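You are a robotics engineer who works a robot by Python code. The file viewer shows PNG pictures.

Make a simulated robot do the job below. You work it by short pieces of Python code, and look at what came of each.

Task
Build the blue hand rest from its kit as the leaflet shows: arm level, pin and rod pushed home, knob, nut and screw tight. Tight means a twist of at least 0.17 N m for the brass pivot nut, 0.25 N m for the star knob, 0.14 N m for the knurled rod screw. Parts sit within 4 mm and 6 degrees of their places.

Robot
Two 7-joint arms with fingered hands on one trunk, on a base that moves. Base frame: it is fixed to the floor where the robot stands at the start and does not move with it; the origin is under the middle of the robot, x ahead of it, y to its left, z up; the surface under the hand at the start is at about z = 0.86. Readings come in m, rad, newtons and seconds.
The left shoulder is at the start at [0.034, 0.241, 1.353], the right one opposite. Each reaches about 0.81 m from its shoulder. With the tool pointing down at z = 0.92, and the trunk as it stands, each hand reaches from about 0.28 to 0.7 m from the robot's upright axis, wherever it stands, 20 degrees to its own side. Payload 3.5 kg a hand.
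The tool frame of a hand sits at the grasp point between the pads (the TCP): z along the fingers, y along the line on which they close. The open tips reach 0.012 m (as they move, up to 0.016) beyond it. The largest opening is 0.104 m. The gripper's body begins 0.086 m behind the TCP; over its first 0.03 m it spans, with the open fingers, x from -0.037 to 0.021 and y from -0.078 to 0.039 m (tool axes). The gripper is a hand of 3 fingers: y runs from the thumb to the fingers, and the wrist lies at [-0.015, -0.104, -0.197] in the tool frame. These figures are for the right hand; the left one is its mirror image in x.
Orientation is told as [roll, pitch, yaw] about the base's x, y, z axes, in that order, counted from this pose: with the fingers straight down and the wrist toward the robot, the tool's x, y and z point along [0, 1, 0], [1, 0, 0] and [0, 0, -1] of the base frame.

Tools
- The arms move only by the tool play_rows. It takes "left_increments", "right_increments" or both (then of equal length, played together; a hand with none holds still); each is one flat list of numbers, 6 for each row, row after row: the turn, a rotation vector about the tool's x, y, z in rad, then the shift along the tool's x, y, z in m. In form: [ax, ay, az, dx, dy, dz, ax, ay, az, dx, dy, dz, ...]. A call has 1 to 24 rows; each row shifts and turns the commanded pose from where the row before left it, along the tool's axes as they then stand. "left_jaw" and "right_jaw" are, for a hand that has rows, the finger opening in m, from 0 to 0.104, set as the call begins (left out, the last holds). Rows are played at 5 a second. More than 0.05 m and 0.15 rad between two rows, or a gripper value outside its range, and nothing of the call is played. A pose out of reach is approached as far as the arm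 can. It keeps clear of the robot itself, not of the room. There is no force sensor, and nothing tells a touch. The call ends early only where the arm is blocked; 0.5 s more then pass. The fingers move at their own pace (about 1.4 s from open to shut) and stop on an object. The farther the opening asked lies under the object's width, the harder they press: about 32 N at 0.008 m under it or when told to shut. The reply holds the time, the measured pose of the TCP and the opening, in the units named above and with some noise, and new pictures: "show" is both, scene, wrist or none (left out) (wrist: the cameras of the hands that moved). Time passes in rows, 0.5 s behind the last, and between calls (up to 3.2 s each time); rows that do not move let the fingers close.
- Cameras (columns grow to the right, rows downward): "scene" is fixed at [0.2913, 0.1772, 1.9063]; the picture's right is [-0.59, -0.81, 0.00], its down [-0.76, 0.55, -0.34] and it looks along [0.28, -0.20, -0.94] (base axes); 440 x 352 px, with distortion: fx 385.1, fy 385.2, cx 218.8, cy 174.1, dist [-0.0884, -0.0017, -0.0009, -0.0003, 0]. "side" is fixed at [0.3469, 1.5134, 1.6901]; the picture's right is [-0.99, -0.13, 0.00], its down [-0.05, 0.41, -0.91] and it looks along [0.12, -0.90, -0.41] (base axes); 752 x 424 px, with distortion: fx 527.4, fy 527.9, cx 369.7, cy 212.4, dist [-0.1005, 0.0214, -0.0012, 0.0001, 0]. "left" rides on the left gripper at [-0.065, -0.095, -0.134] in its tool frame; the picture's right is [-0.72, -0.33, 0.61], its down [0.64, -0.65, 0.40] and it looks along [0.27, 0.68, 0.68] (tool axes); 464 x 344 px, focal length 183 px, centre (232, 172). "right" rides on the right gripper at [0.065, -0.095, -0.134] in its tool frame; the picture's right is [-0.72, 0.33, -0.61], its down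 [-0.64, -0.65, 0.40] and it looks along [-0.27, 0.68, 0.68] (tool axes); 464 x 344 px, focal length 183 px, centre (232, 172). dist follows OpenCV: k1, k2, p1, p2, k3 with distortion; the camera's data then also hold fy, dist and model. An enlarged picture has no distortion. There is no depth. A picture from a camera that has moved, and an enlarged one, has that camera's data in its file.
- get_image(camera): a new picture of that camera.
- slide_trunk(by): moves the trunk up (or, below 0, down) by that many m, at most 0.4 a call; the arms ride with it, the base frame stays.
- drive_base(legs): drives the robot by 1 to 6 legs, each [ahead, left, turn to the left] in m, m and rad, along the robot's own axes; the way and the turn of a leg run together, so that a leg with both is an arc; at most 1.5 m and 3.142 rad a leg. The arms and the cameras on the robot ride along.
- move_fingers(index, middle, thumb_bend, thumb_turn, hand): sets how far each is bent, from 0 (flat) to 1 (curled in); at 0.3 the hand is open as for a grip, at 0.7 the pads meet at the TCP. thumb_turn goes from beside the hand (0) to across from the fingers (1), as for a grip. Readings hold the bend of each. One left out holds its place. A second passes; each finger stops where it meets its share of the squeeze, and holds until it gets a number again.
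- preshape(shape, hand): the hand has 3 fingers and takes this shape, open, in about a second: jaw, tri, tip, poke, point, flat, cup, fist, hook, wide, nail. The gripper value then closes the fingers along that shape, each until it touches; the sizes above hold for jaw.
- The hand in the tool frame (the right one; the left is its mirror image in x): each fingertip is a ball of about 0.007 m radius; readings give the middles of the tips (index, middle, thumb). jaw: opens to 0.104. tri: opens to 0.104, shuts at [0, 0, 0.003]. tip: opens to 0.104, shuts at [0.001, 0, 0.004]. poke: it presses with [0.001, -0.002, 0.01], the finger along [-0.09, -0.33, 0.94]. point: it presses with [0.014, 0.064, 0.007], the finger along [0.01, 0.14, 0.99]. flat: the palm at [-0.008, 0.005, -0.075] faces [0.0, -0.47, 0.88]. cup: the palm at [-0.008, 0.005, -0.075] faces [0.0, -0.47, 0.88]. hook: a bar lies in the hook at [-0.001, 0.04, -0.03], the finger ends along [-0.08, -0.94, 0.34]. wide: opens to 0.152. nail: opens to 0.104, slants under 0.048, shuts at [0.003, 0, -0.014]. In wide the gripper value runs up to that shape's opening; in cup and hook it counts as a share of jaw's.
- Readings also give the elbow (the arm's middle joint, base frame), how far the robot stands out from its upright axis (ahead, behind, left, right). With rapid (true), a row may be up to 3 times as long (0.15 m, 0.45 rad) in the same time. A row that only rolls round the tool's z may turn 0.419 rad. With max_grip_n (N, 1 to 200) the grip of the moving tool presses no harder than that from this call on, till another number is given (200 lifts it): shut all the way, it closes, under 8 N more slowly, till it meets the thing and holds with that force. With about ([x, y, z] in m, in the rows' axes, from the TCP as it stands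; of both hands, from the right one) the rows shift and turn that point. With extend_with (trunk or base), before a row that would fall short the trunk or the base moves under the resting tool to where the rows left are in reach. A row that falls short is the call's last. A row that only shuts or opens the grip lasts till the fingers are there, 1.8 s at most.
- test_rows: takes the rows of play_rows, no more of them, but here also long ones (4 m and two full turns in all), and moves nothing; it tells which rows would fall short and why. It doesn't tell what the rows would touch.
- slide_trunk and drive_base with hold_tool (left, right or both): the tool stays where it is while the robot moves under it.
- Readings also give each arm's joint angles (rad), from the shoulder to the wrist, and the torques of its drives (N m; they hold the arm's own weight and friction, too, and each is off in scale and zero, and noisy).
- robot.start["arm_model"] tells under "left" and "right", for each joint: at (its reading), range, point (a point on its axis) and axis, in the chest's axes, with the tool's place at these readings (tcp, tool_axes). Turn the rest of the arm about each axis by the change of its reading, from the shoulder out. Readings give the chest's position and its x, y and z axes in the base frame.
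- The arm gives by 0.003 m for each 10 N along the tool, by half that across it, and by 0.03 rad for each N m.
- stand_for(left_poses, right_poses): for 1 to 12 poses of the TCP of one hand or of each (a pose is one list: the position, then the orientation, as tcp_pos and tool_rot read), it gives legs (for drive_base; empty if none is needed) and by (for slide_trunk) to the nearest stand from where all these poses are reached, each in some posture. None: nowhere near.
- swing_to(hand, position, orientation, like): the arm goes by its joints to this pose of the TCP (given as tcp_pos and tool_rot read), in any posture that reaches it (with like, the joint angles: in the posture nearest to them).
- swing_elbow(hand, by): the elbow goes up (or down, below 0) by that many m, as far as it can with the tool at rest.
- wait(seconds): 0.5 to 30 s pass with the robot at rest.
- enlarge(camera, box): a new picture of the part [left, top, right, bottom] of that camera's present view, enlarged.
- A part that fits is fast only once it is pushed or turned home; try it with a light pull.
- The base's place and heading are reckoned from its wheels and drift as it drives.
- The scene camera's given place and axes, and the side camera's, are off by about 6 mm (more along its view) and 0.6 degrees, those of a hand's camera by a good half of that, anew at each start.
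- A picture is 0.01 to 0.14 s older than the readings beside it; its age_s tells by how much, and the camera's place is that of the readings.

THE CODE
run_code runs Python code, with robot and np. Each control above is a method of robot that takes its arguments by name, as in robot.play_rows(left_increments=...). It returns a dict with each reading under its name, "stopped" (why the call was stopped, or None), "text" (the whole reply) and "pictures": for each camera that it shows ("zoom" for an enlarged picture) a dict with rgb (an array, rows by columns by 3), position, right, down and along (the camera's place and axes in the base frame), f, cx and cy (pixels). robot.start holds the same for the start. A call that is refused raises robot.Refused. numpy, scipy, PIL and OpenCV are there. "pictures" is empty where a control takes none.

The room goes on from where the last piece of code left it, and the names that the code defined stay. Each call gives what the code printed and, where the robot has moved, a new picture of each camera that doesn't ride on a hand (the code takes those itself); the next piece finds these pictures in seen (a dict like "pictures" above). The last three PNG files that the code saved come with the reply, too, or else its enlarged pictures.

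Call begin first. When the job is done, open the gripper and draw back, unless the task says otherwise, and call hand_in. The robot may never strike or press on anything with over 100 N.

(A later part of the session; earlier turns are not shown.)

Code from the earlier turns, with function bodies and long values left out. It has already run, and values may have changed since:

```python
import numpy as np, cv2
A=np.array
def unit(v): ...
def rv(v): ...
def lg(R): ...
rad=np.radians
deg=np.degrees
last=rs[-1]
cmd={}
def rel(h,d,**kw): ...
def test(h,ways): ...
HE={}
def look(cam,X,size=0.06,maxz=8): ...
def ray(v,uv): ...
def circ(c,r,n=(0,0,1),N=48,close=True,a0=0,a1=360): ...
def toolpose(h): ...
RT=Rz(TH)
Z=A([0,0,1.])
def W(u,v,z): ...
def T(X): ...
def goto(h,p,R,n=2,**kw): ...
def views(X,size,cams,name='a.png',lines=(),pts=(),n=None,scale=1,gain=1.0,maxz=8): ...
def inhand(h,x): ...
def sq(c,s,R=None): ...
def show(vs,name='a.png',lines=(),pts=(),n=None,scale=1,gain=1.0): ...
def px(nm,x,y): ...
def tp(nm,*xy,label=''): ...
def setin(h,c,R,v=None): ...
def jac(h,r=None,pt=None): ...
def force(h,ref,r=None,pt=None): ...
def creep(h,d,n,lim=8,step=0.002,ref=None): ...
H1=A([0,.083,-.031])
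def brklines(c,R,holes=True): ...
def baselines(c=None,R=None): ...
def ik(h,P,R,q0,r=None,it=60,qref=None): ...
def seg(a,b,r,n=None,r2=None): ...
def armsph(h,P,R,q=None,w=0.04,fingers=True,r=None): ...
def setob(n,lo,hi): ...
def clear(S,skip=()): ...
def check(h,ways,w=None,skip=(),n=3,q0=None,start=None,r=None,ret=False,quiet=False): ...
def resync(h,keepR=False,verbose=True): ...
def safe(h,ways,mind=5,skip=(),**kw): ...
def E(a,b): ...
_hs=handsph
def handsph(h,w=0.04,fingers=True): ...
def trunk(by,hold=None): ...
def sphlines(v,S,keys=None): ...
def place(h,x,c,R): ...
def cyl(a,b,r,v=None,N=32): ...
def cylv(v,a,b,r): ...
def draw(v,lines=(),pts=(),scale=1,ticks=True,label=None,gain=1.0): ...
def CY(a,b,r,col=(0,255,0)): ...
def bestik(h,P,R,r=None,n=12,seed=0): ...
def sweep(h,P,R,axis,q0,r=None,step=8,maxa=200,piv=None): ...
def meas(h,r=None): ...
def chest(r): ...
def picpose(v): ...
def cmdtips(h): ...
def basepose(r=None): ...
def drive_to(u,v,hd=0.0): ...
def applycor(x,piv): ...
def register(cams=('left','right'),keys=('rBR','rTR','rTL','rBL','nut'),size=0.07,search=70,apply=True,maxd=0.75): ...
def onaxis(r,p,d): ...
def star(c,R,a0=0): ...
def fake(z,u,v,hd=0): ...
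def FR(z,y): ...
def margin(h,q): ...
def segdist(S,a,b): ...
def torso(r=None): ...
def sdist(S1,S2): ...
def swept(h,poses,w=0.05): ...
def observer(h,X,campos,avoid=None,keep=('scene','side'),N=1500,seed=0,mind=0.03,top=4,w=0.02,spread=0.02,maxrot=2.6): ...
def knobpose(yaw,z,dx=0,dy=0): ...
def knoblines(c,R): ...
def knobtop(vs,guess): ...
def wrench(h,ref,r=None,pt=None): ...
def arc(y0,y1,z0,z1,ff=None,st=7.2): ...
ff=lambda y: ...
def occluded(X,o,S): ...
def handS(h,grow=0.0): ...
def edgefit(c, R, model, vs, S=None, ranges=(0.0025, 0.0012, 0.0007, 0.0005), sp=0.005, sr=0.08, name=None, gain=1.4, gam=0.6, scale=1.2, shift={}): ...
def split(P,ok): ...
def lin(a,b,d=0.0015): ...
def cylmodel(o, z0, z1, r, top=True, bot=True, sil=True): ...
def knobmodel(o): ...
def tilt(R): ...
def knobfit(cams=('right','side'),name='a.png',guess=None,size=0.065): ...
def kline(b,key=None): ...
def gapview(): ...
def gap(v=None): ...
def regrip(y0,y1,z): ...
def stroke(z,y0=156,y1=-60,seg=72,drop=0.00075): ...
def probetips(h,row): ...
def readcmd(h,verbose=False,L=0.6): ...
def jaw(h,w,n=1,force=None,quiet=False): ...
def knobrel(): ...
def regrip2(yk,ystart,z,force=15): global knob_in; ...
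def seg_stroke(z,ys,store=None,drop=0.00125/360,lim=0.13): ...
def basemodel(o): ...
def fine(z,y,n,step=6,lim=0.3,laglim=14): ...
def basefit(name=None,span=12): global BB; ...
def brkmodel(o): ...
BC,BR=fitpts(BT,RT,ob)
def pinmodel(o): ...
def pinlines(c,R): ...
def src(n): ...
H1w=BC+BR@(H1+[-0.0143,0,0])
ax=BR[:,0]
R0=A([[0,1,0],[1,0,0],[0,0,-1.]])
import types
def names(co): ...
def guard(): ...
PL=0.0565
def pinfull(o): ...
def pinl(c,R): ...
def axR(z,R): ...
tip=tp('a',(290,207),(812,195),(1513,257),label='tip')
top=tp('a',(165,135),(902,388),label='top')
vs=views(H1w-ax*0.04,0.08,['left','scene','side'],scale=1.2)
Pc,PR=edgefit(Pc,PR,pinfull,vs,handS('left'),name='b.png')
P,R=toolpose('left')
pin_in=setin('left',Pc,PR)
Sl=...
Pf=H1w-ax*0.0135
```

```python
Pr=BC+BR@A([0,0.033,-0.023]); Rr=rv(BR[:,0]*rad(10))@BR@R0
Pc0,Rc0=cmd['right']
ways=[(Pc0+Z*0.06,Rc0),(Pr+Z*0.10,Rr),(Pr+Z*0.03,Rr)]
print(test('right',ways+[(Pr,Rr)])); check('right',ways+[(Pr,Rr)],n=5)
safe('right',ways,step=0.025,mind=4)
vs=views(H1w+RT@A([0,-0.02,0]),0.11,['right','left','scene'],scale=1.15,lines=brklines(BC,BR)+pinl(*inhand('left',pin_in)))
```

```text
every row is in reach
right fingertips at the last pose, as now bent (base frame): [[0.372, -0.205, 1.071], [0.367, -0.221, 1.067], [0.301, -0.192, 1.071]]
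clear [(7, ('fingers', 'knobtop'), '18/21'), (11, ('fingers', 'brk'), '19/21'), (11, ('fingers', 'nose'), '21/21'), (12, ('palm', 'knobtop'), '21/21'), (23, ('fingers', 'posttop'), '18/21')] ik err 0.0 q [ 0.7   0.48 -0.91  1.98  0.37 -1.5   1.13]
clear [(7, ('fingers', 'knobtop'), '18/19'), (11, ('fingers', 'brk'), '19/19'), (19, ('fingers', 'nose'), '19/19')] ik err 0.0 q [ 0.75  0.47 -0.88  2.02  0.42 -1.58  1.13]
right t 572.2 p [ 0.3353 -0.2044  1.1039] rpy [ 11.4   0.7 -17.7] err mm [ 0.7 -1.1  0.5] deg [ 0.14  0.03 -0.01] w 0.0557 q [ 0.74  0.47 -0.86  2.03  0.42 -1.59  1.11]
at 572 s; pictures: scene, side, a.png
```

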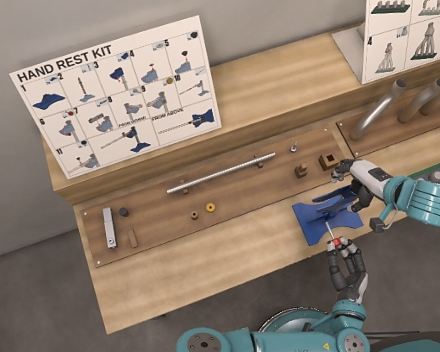

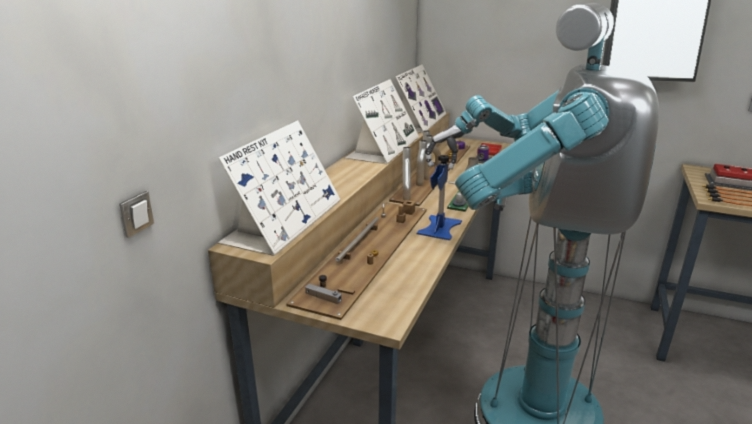

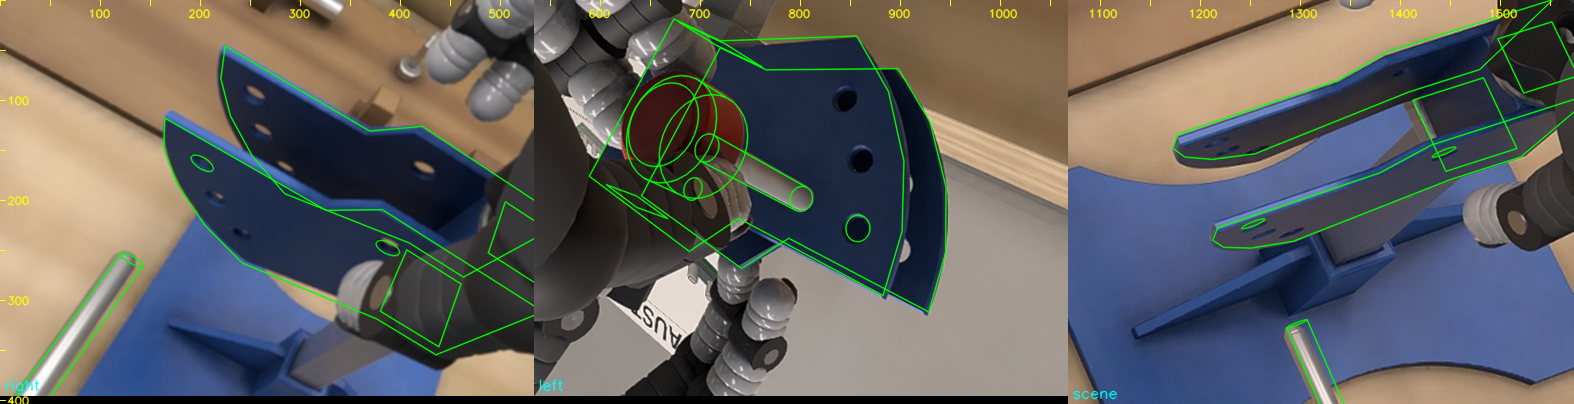

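```python
goto('right',Pr,Rr,step=0.012)
for w in (0.042,0.034):
    jaw('right',w,force=20); print(last['right_fingertips'])
vs=views(H1w+RT@A([0.01,-0.03,0]),0.10,['right','left','scene'],scale=1.15,lines=brklines(BC,BR))
```

```text
right at [ 0.3754 -0.1099  1.0727] off mm [-0.5 -0.7 -0.7] deg [ 0.11 -0.11 -0.08] q [ 0.69  0.48 -0.91  1.99  0.38 -1.5   1.13]
right tri w 0.043 tips [[8.9, 28.4, 3.5], [-8.0, 27.6, 4.4], [0.6, -27.9, 1.5]] [0.54, 0.54, 0.53, 1.0]
[[0.0089, 0.0284, 0.0035], [-0.008, 0.0276, 0.0044], [0.0006, -0.0279, 0.0015]]
right tri w 0.0342 tips [[8.4, 24.2, 3.7], [-8.5, 24.6, 3.7], [0.8, -24.1, 3.1]] [0.57, 0.57, 0.57, 1.0]
[[0.0084, 0.0242, 0.0037], [-0.0085, 0.0246, 0.0037], [0.0008, -0.0241, 0.0031]]
at 576 s; pictures: scene, side, a.png
```

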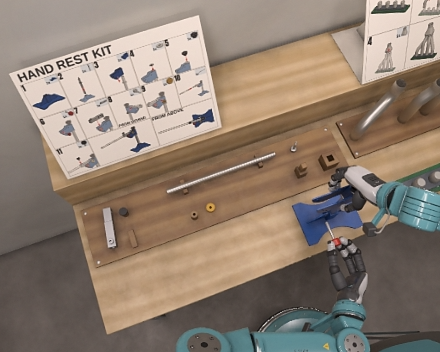

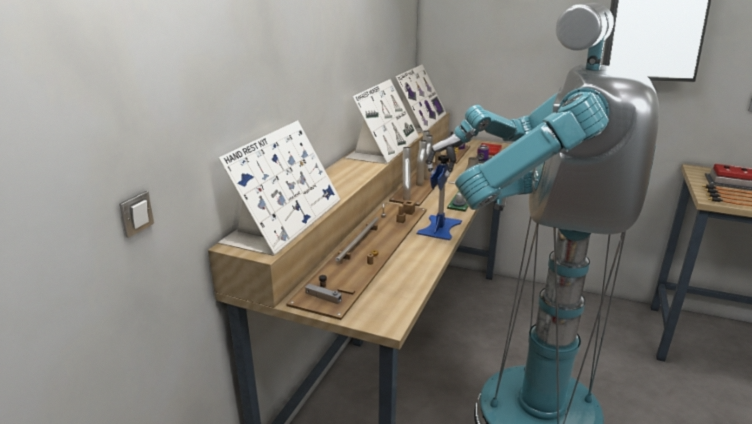

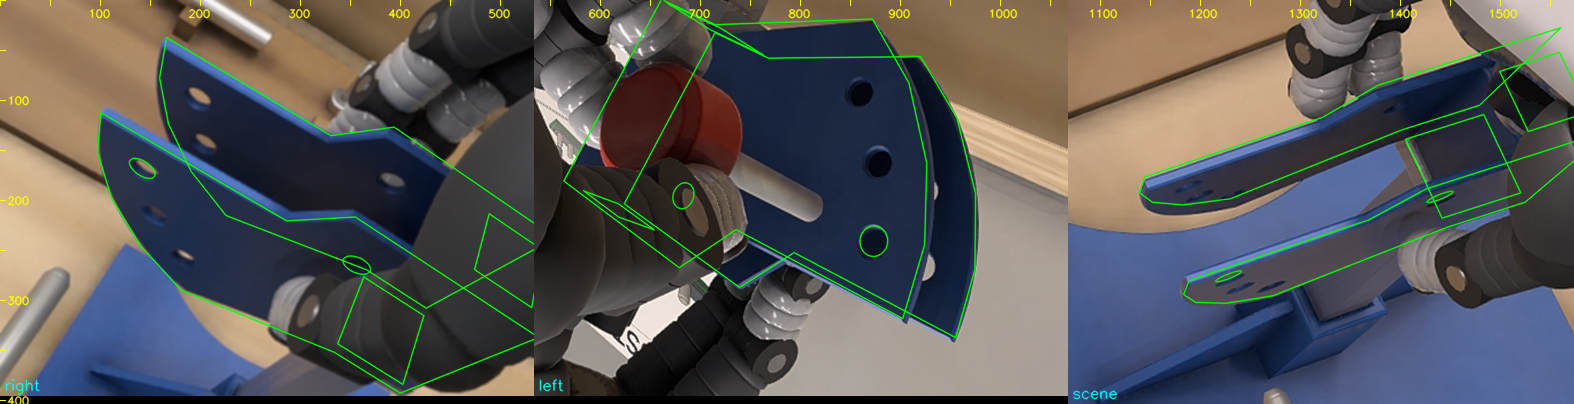

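```python
refR=last
for w in (0.029,0.025,0.018): jaw('right',w,force=20)
print('force',wrench('right',refR))
def SS(): return np.concatenate([handS('left'),handS('right')])
def fitpin(size=0.075,cams=('right','left','scene'),X=None,name='b.png'):
    global Pc,PR,BC,BR
    vs={c:look(c,H1w-ax*0.02 if X is None else X,size) for c in cams}; vs={c:v for c,v in vs.items() if v}
    hv={c:v for c,v in vs.items() if c in('left','right')}
    BC,BR=edgefit(BC,BR,brkmodel,hv,SS(),name='c.png',ranges=(0.0015,0.001,0.0007,0.0005),scale=1.2)
    Pc,PR=edgefit(*inhand('left',pin_in),pinfull,hv,SS(),name=name,ranges=(0.002,0.001,0.0007,0.0005))
    t=BR.T@(Pc-PR[:,2]*PL-BC)-H1; b=BR.T@(Pc-BC)-H1
    print('brk',T(BC).round(4),deg(T(lg(BR@RT.T))).round(2),'tip rel H1 mm',(t*1000).round(1),'top',(b*1000).round(1),'dir',(BR.T@-PR[:,2]).round(3))
    return vs
vs=fitpin(0.09)
```

```text
right tri w 0.029 tips [[9.0, 20.5, 3.3], [-9.6, 20.8, 2.9], [-0.5, -19.3, 2.1]] [0.6, 0.6, 0.59, 1.0]
right tri w 0.0279 tips [[8.5, 19.3, 4.7], [-7.9, 20.1, 3.6], [-0.5, -19.3, 2.1]] [0.6, 0.6, 0.59, 1.0]
right cmd off record by mm [ 0.8 -0.6  0.8] deg [-0.    0.07  0.05]
right tri w 0.0249 tips [[8.9, 18.3, 4.6], [-8.7, 19.8, 4.2], [-0.5, -19.3, 2.1]] [0.61, 0.61, 0.61, 1.0]
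force (array([-0.4848, -0.7676, -0.7308]), array([0.0216, 0.0041, 0.0032]))
brk [ 0.3743 -0.143   1.0944] [ 2.53  0.13 -2.38] tip rel H1 mm [-43.3  -1.6  -1.8] top [-99.8  -1.4  -2.2] dir [ 1.    -0.002  0.008]
at 579 s; pictures: scene, side, c.png, b.png
```

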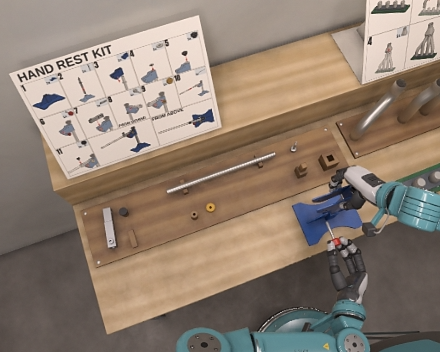

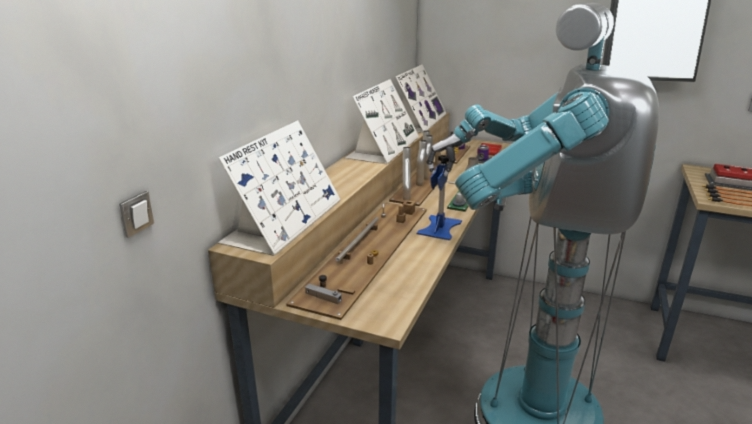

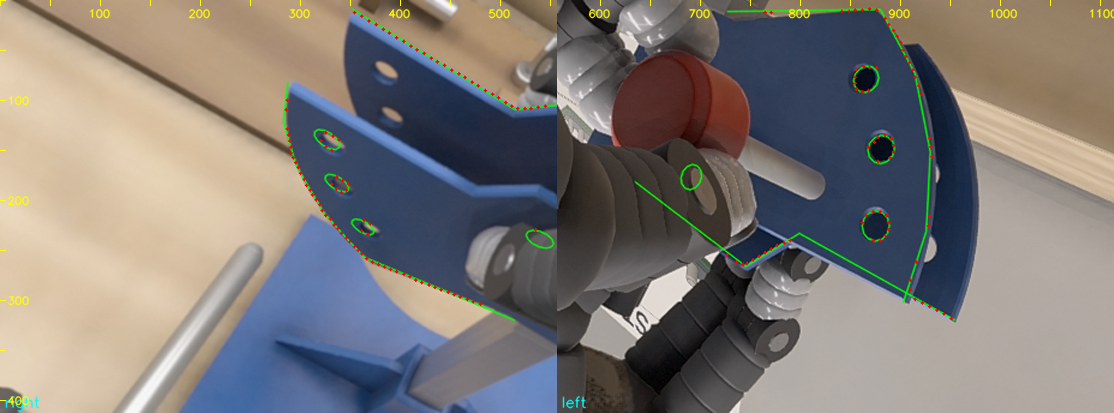

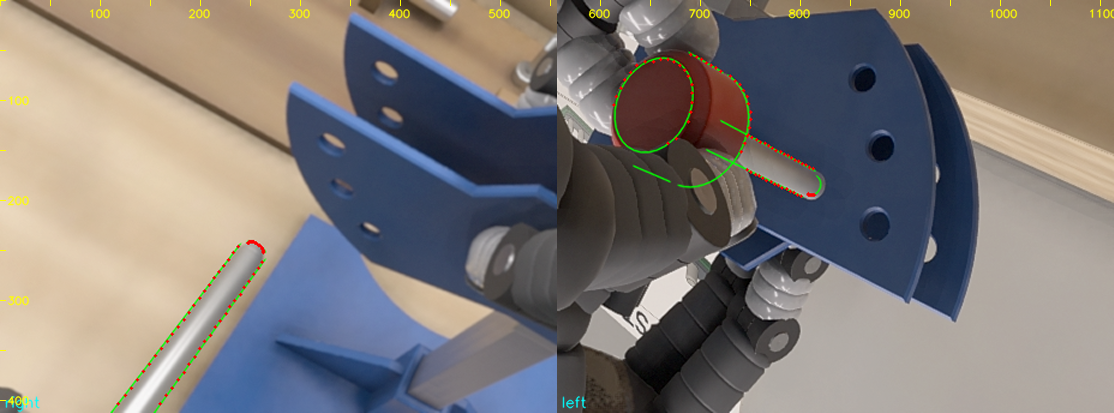

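```python
pin_in=setin('left',Pc,PR); ax=BR[:,0]; H1w=BC+BR@(H1+[-0.0143,0,0])
rel('left',BR@A([0.022,0.0016,0.0016]),step=0.008)
def lineoff(vs,c,R,L,hole,r=0.003,zs=(-0.019,)):
    # per camera: fit the shaft alone, give the plane through camera and axis
    out={}
    for k,v in vs.items():
        m=lambda o:cylmodel(o,-L+0.0015,zs[0],r,top=False,bot=False)
        c2,R2=edgefit(c,R,m,{k:v},SS(),ranges=(0.0018,0.001,0.0006),sp=0.003,sr=0.03)
        n=unit(np.cross(R2[:,2],c2-v['o'])); out[k]=(c2,R2,n)
    return out
vs={c:look(c,H1w-ax*0.008,0.04) for c in ('right','left')}
Pc,PR=inhand('left',pin_in); lo=lineoff(vs,Pc,PR,PL,H1w)
vv={k:dict(v,rgb=draw(v,[lin(lo[k][0]-lo[k][1][:,2]*0.02,lo[k][0]-lo[k][1][:,2]*0.085)],scale=1,ticks=False,gain=1.8)) for k,v in vs.items()}
show(vv,'a.png',scale=2)
```

```text
left t 579.9 p [ 0.2791 -0.1306  1.0686] rpy [  89.2   29.8 -108.1] err mm [ 0.6  0.5 -0.6] deg [-0.18  0.12 -0.06] w 0.0144 q [ 0.99  0.36 -1.97  2.05 -0.54 -1.23 -0.31]
at 580 s; pictures: scene, side, a.png
```

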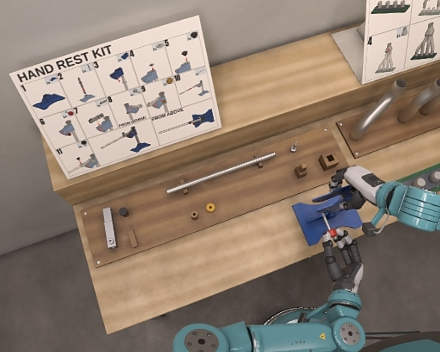

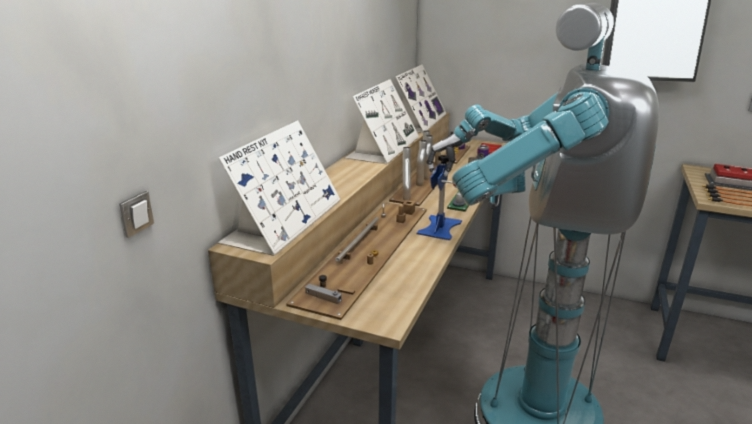

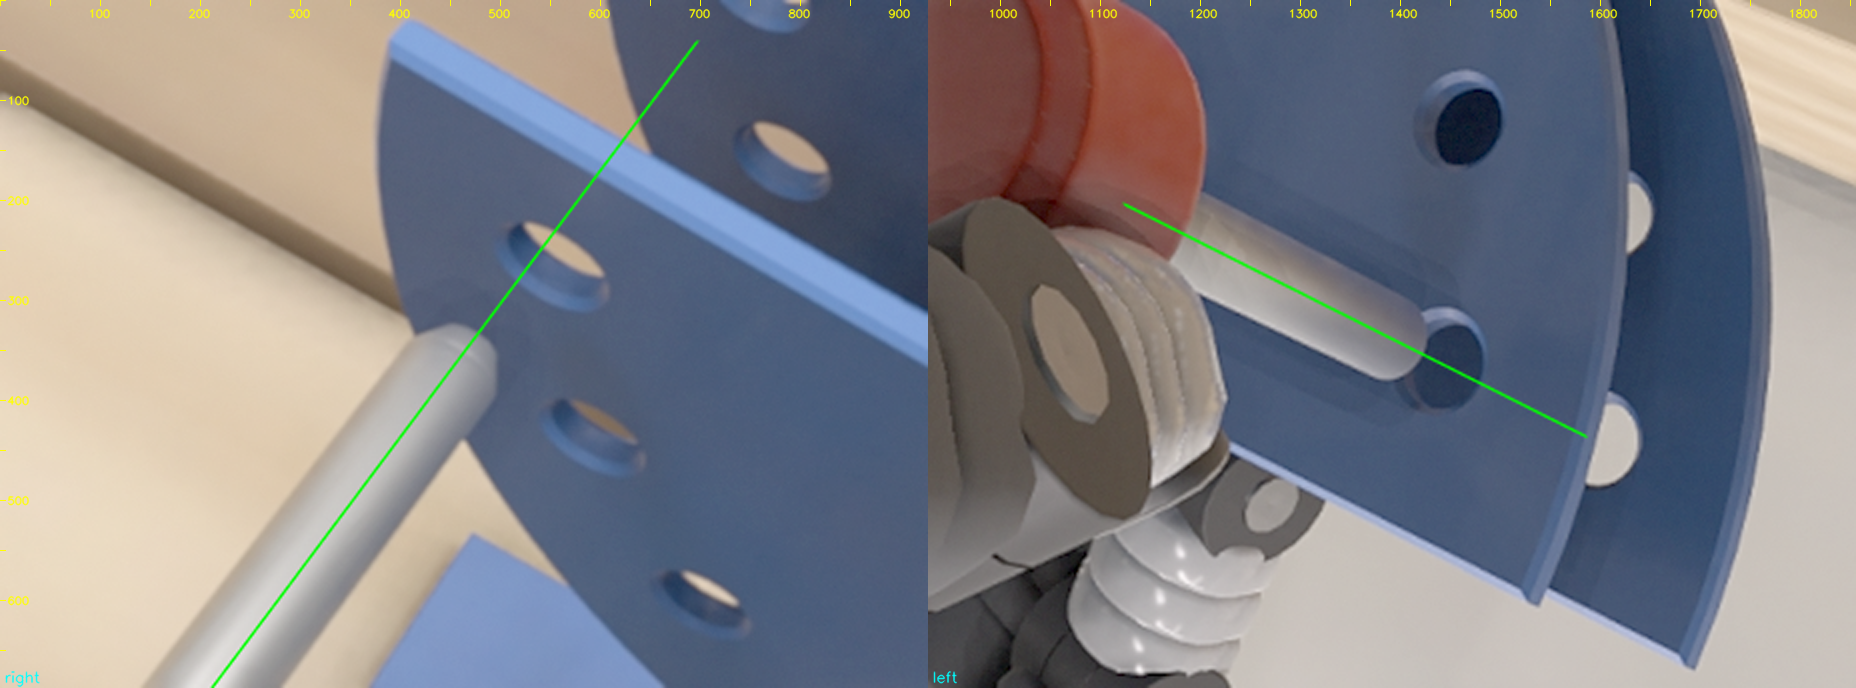

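```python
def solveoff(lo,holes,Xh,B):
    # holes: cam->(view,uv); B: 3x2 basis of allowed shifts; returns shift that brings the axis through the hole
    M=[];b=[]
    for k,(v,uv) in holes.items():
        o,d=ray(v,uv); X=o+d*((Xh-o)@d); c2,R2,n=lo[k]; M.append(n@B); b.append(n@(X-c2))
    x=np.linalg.lstsq(A(M),A(b),rcond=None)[0]; print('per camera mm',(A(b)*1000).round(2),'shift mm',(x*1000).round(2),'cond',np.linalg.cond(A(M)).round(1)); return B@x
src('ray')
d=solveoff(lo,{'right':px('a',554,266),'left':px('a',1440,358)},H1w,BR[:,1:])
rel('left',d+ax*0.004,step=0.008)
def pinview(size=0.04,X=None,zs=-0.019):
    global lo,vs
    vs={c:look(c,H1w-ax*0.004 if X is None else X,size) for c in ('right','left')}
    c,R=inhand('left',pin_in); lo=lineoff(vs,c,R,PL,H1w,zs=(zs,))
    vv={k:dict(v,rgb=draw(v,[lin(lo[k][0]-lo[k][1][:,2]*0.02,lo[k][0]-lo[k][1][:,2]*0.085)],scale=1,ticks=False,gain=1.8)) for k,v in vs.items()}
    show(vv,'a.png',scale=2)
pinview()
```

```text
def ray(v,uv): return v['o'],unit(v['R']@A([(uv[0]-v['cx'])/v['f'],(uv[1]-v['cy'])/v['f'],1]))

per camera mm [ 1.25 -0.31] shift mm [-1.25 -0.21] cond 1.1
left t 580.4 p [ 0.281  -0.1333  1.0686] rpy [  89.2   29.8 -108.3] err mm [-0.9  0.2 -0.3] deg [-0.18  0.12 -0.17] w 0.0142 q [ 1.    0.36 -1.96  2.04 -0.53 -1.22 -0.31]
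at 580 s; pictures: scene, side, a.png
```

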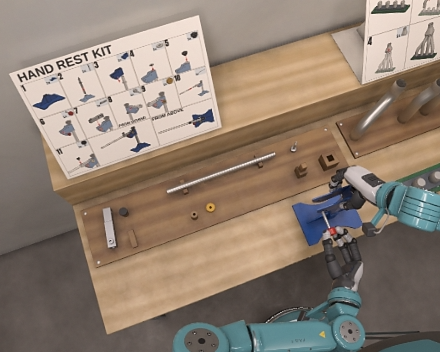

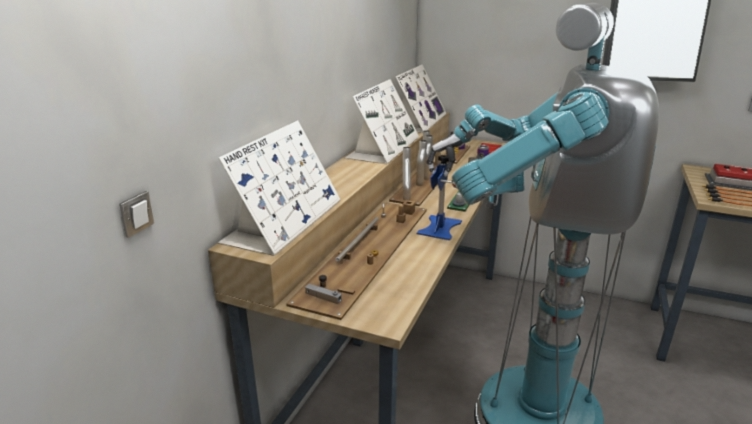

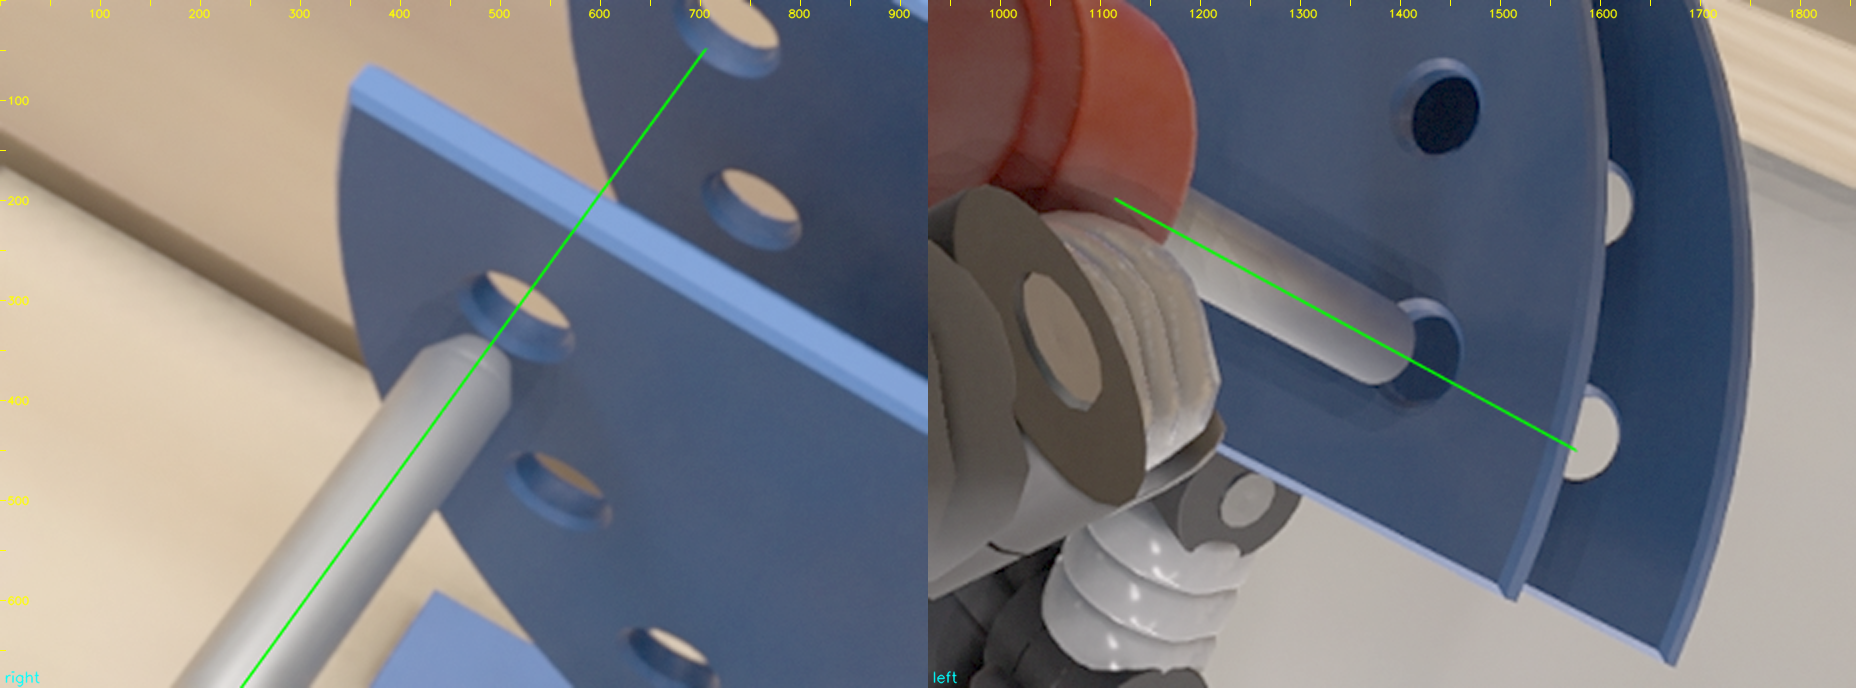

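```python
rel('left',ax*0.0015-BR[:,1]*0.0004-BR[:,2]*0.0002,step=0.008)
refL=last
creep('left',ax*0.0025,5,lim=4,step=0.0025,ref=refL)
pinview(0.055,H1w+ax*0.008)
```

```text
left t 580.9 p [ 0.2818 -0.1339  1.0676] rpy [  89.2   29.8 -108.3] err mm [-1.4  0.4 -1.1] deg [-0.18  0.12 -0.17] w 0.0142 q [ 1.    0.36 -1.96  2.04 -0.53 -1.22 -0.31]
[ 0.3102 -0.0567  1.0686] lag [-0.7 -0.6 -0.1] F [-0.5 -0.   0.2] w 0.0142
[ 0.3115 -0.0574  1.0681] lag [-1.8 -1.2 -0.6] F [ 0.3 -0.5 -0. ] w 0.0142
[ 0.3156 -0.0577  1.0683] lag [-0.3 -1.4 -0.4] F [-0.7  0.3  0.3] w 0.0142
[ 0.3193 -0.0571  1.0683] lag [ 0.9 -0.6 -0.4] F [-0.1 -0.3  0. ] w 0.0144
[ 0.3193 -0.0574  1.0687] lag [-1.6 -0.9 -0. ] F [ 0.1 -0.7  0. ] w 0.0144
at 584 s; pictures: scene, side, a.png
```

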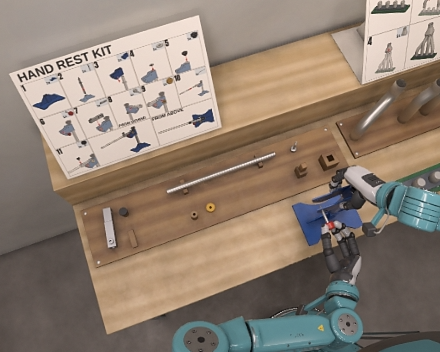

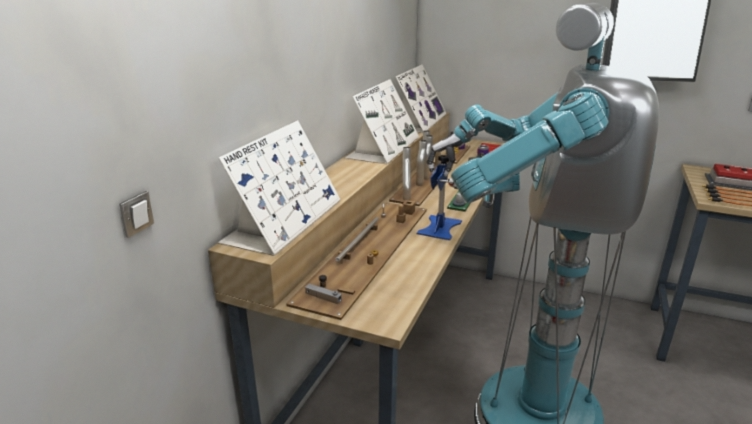

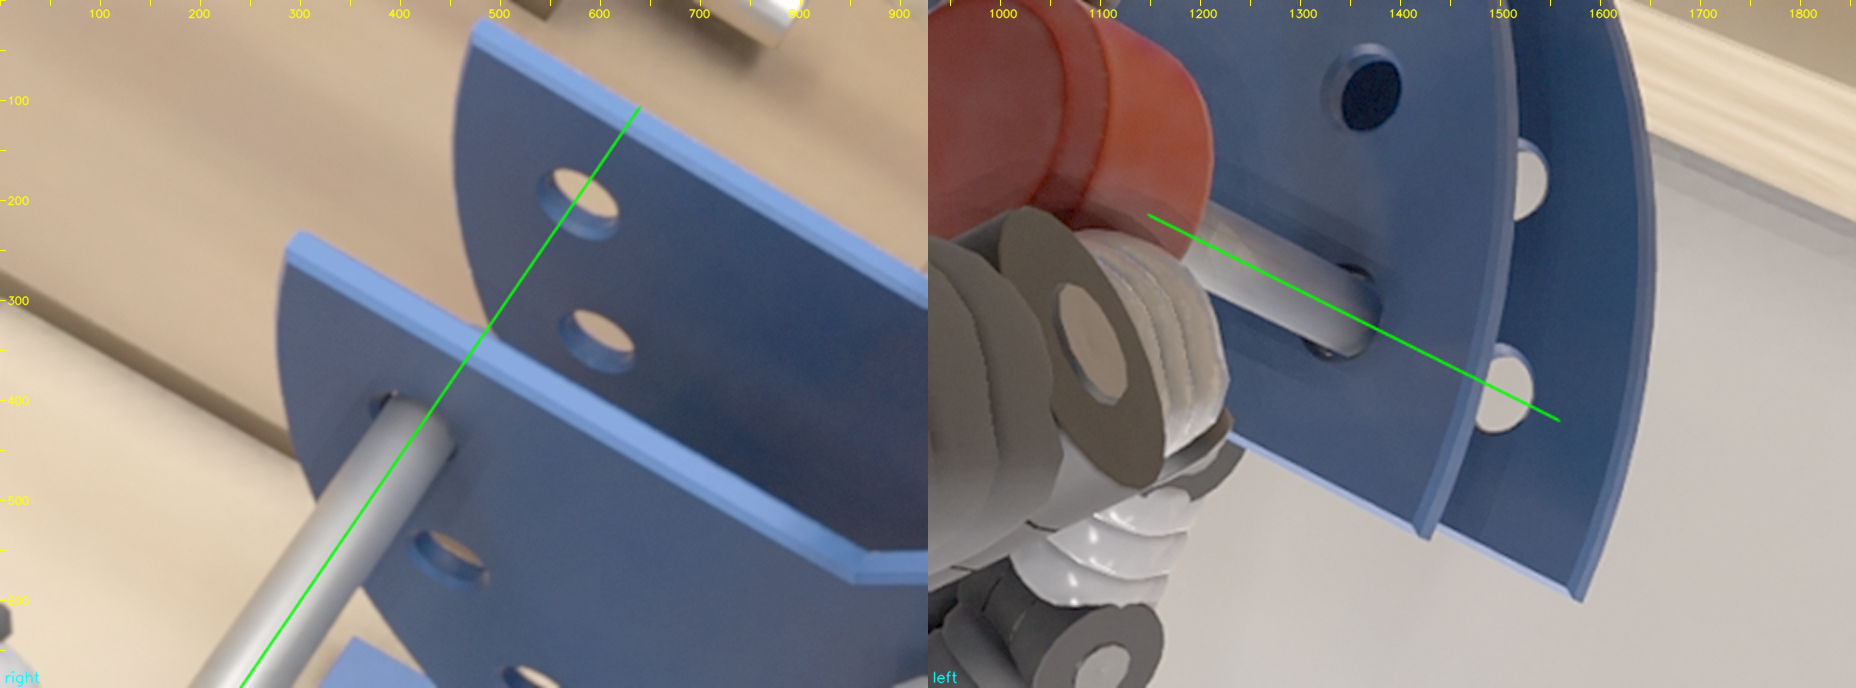

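```python
creep('left',ax*0.005,2,lim=4,step=0.005,ref=refL)
creep('left',ax*0.0025,6,lim=4,step=0.0025,ref=refL)
print(wrench('right',refR))
vs=views(H1w+ax*0.012,0.06,['right','left','scene'],scale=1.4,gain=1.6)
```

```text
[ 0.3258 -0.0578  1.0683] lag [-0.1 -1.1 -0.3] F [-0.  -0.3 -0.1] w 0.0144
[ 0.3307 -0.0565  1.0681] lag [-0.2  0.4 -0.6] F [-1.8  1.1  1.4] w 0.0144
[ 0.3323 -0.0571  1.0683] lag [-1.1 -0.1 -0.4] F [0.3 0.2 0.2] w 0.0145
[ 0.3361 -0.0573  1.0683] lag [ 0.2 -0.1 -0.3] F [ 1.1 -1.1 -0.4] w 0.0151
[ 0.3376 -0.0577  1.0684] lag [-0.8 -0.5 -0.2] F [ 0.8 -0.5 -0.2] w 0.0151
[ 0.34   -0.0583  1.0682] lag [-0.9 -1.  -0.4] F [ 1.1 -1.7 -0.6] w 0.0152
[ 0.3422 -0.0588  1.0686] lag [-1.1 -1.3 -0. ] F [-0.1 -1.4  0.2] w 0.0152
[ 0.3441 -0.059   1.0681] lag [-1.7 -1.4 -0.5] F [ 2.9 -1.8 -1. ] w 0.0151
(array([-0.0882,  1.871 , -1.4356]), array([-0.3578,  0.3787, -0.0907]))
at 588 s; pictures: scene, side, a.png
```

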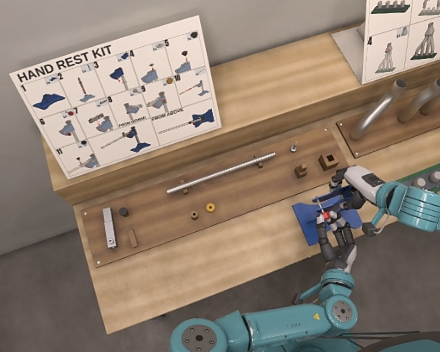

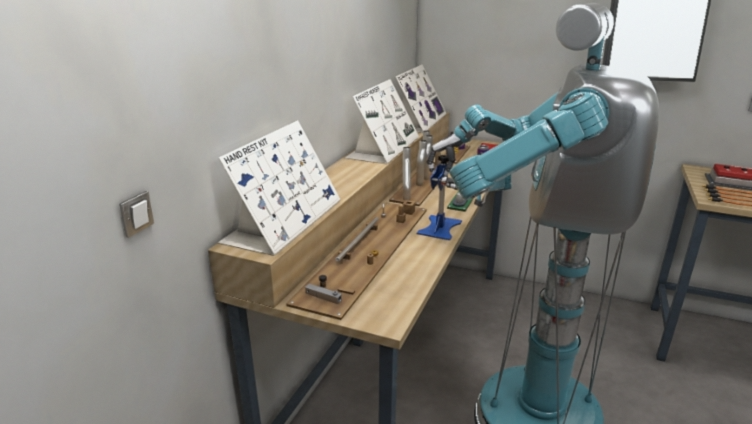

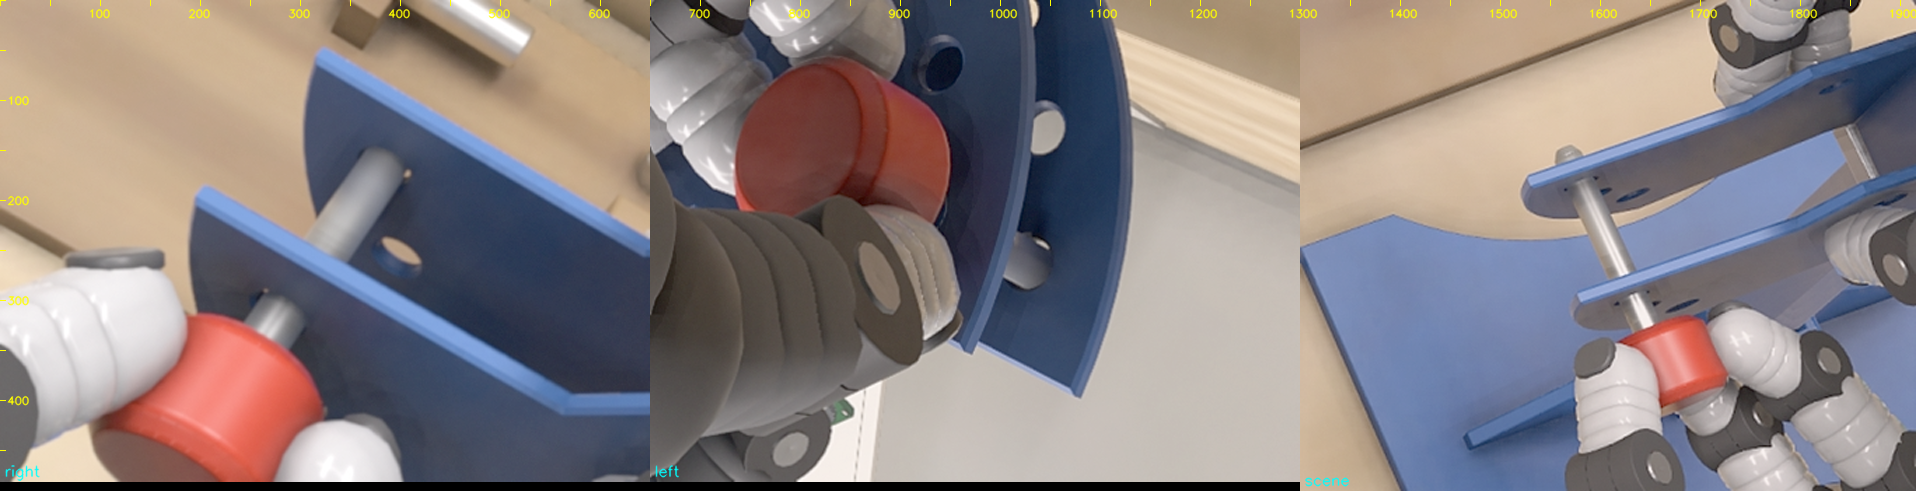

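```python
refR2=last
rel('left',BR[:,1]*0.0006,quiet=True)
for i in range(7):
    hit=creep('left',ax*0.0017,1,lim=8,step=0.002,ref=refL); print('   right',force('right',refR2).round(1))
    if hit: break
vs=views(H1w+ax*0.008,0.06,['right','left','scene'],scale=1.4,gain=1.6)
```

```text
[ 0.3477 -0.0578  1.0689] lag [ 0.1 -0.7  0.3] F [ 2.6 -0.6 -0.5] w 0.0151
   right [ 0.9 -0.9 -0.2]
[ 0.3496 -0.0577  1.0691] lag [ 0.3 -0.6  0.5] F [ 1.6 -0.6 -0.1] w 0.0151
   right [ 0.7 -1.   0. ]
[ 0.35   -0.0581  1.0689] lag [-1.  -0.9  0.3] F [ 2.  -1.1 -0.4] w 0.0151
   right [ 1.  -0.6 -0.3]
[ 0.3526 -0.0587  1.0682] lag [-0.1 -1.5 -0.4] F [ 4.7 -1.8 -1.4] w 0.0151
   right [ 0.4 -0.3 -0.6]
[ 0.3533 -0.0573  1.0687] lag [-1.1  0.   0.1] F [ 4.9 -0.6 -0.9] w 0.0151
   right [-1.4 -0.5  0.1]
[ 0.3537 -0.0576  1.0686] lag [-2.4 -0.2 -0. ] F [ 8.2 -2.  -3.5] w 0.0151
   right [-1.9 -0.1  0.2]
at 592 s; pictures: scene, side, a.png
```

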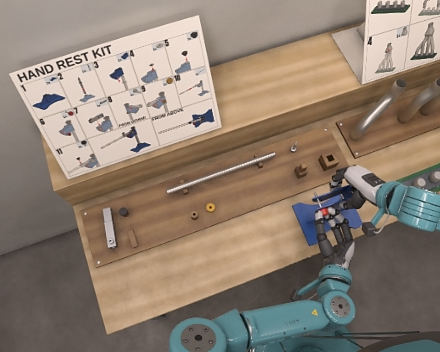

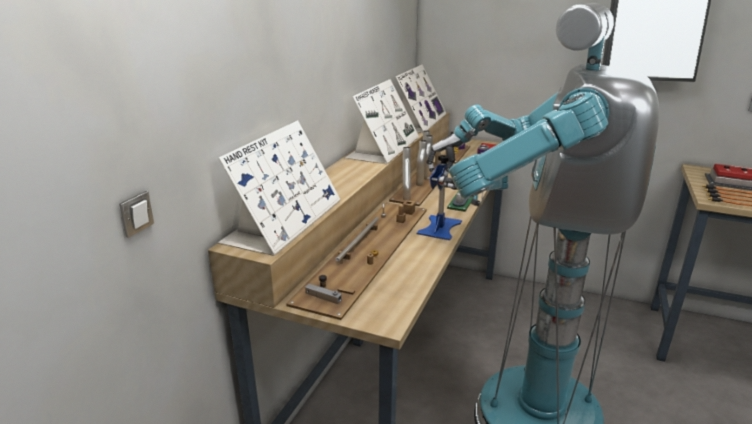

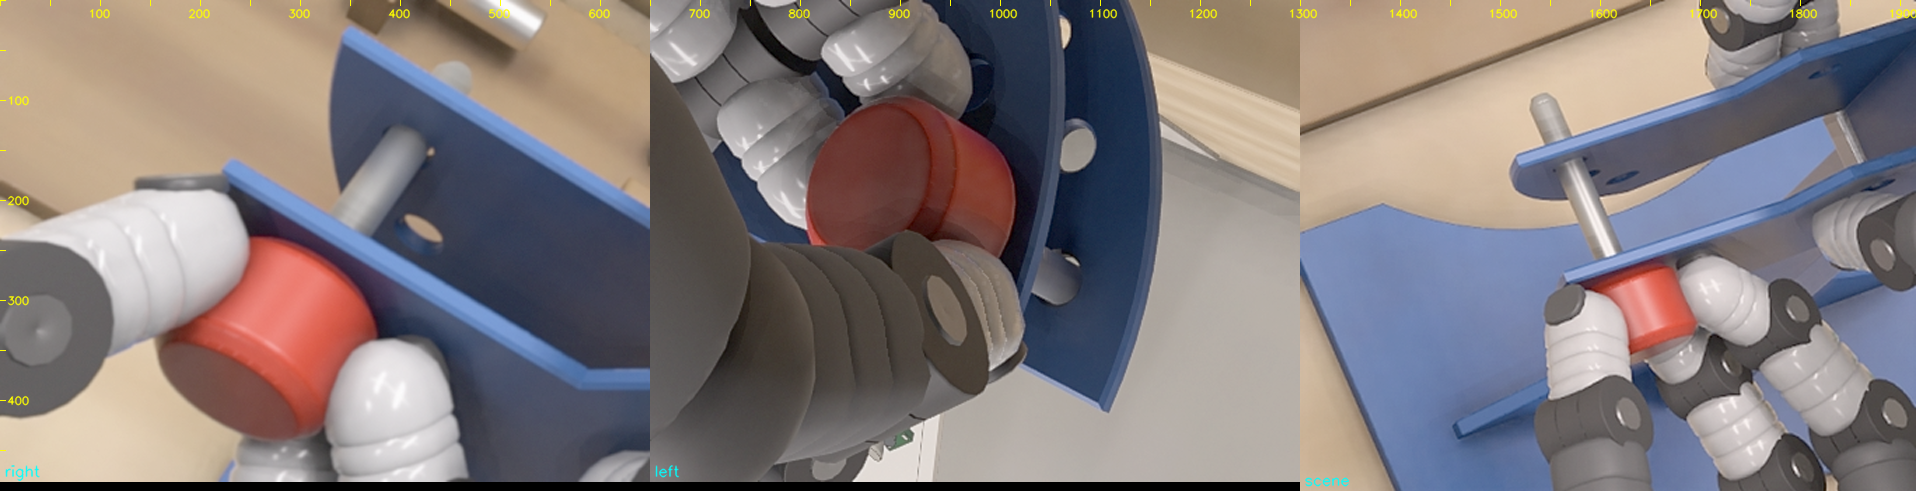

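```python
rel('left',-ax*0.002,quiet=True); print(force('left',refL).round(1))
for w in (0.024,0.04): jaw('left',w)
rel('left',-ax*0.035,step=0.01)
vs={c:look(c,H1w+ax*0.006,0.065) for c in ('right','left','scene')}
hv={c:vs[c] for c in('right','left')}
BC,BR=edgefit(BC,BR,brkmodel,hv,SS(),ranges=(0.0025,0.0015,0.001,0.0007))
ax=BR[:,0]; H1w=BC+BR@(H1+[-0.0143,0,0]); print(T(BC).round(4),deg(T(lg(BR@RT.T))).round(2))
show(vs,'a.png',scale=1.4,gain=1.6)
Pc,PR=H1w-ax*0.0155,axR(-ax,PR)
show(vs,'b.png',scale=1.4,gain=1.6,lines=pinl(Pc,PR)+brklines(BC,BR))
```

```text
[ 5.1 -0.8 -1.2]
left tri w 0.023 tips [[-9.2, 20.3, 4.0], [8.8, 19.3, 4.7], [0.0, -17.9, 2.5]] [0.6, 0.61, 0.62, 1.0]
left cmd off record by mm [ 0.2 -0.5 -0.5] deg [0.05 0.02 0.06]
left tri w 0.0434 tips [[-9.2, 31.4, 3.2], [9.2, 28.4, 3.8], [0.3, -28.1, 2.7]] [0.51, 0.54, 0.54, 1.0]
left t 596.0 p [ 0.2944 -0.1395  1.0675] rpy [  89.1   29.7 -108.1] err mm [ 0.7 -2.1 -0.7] deg [-0.27  0.17 -0.03] w 0.0403 q [ 1.01  0.36 -1.95  2.   -0.52 -1.18 -0.3 ]
[ 0.3724 -0.1418  1.0941] [ 1.96 -2.88 -2.02]
at 596 s; pictures: scene, side, a.png, b.png
```

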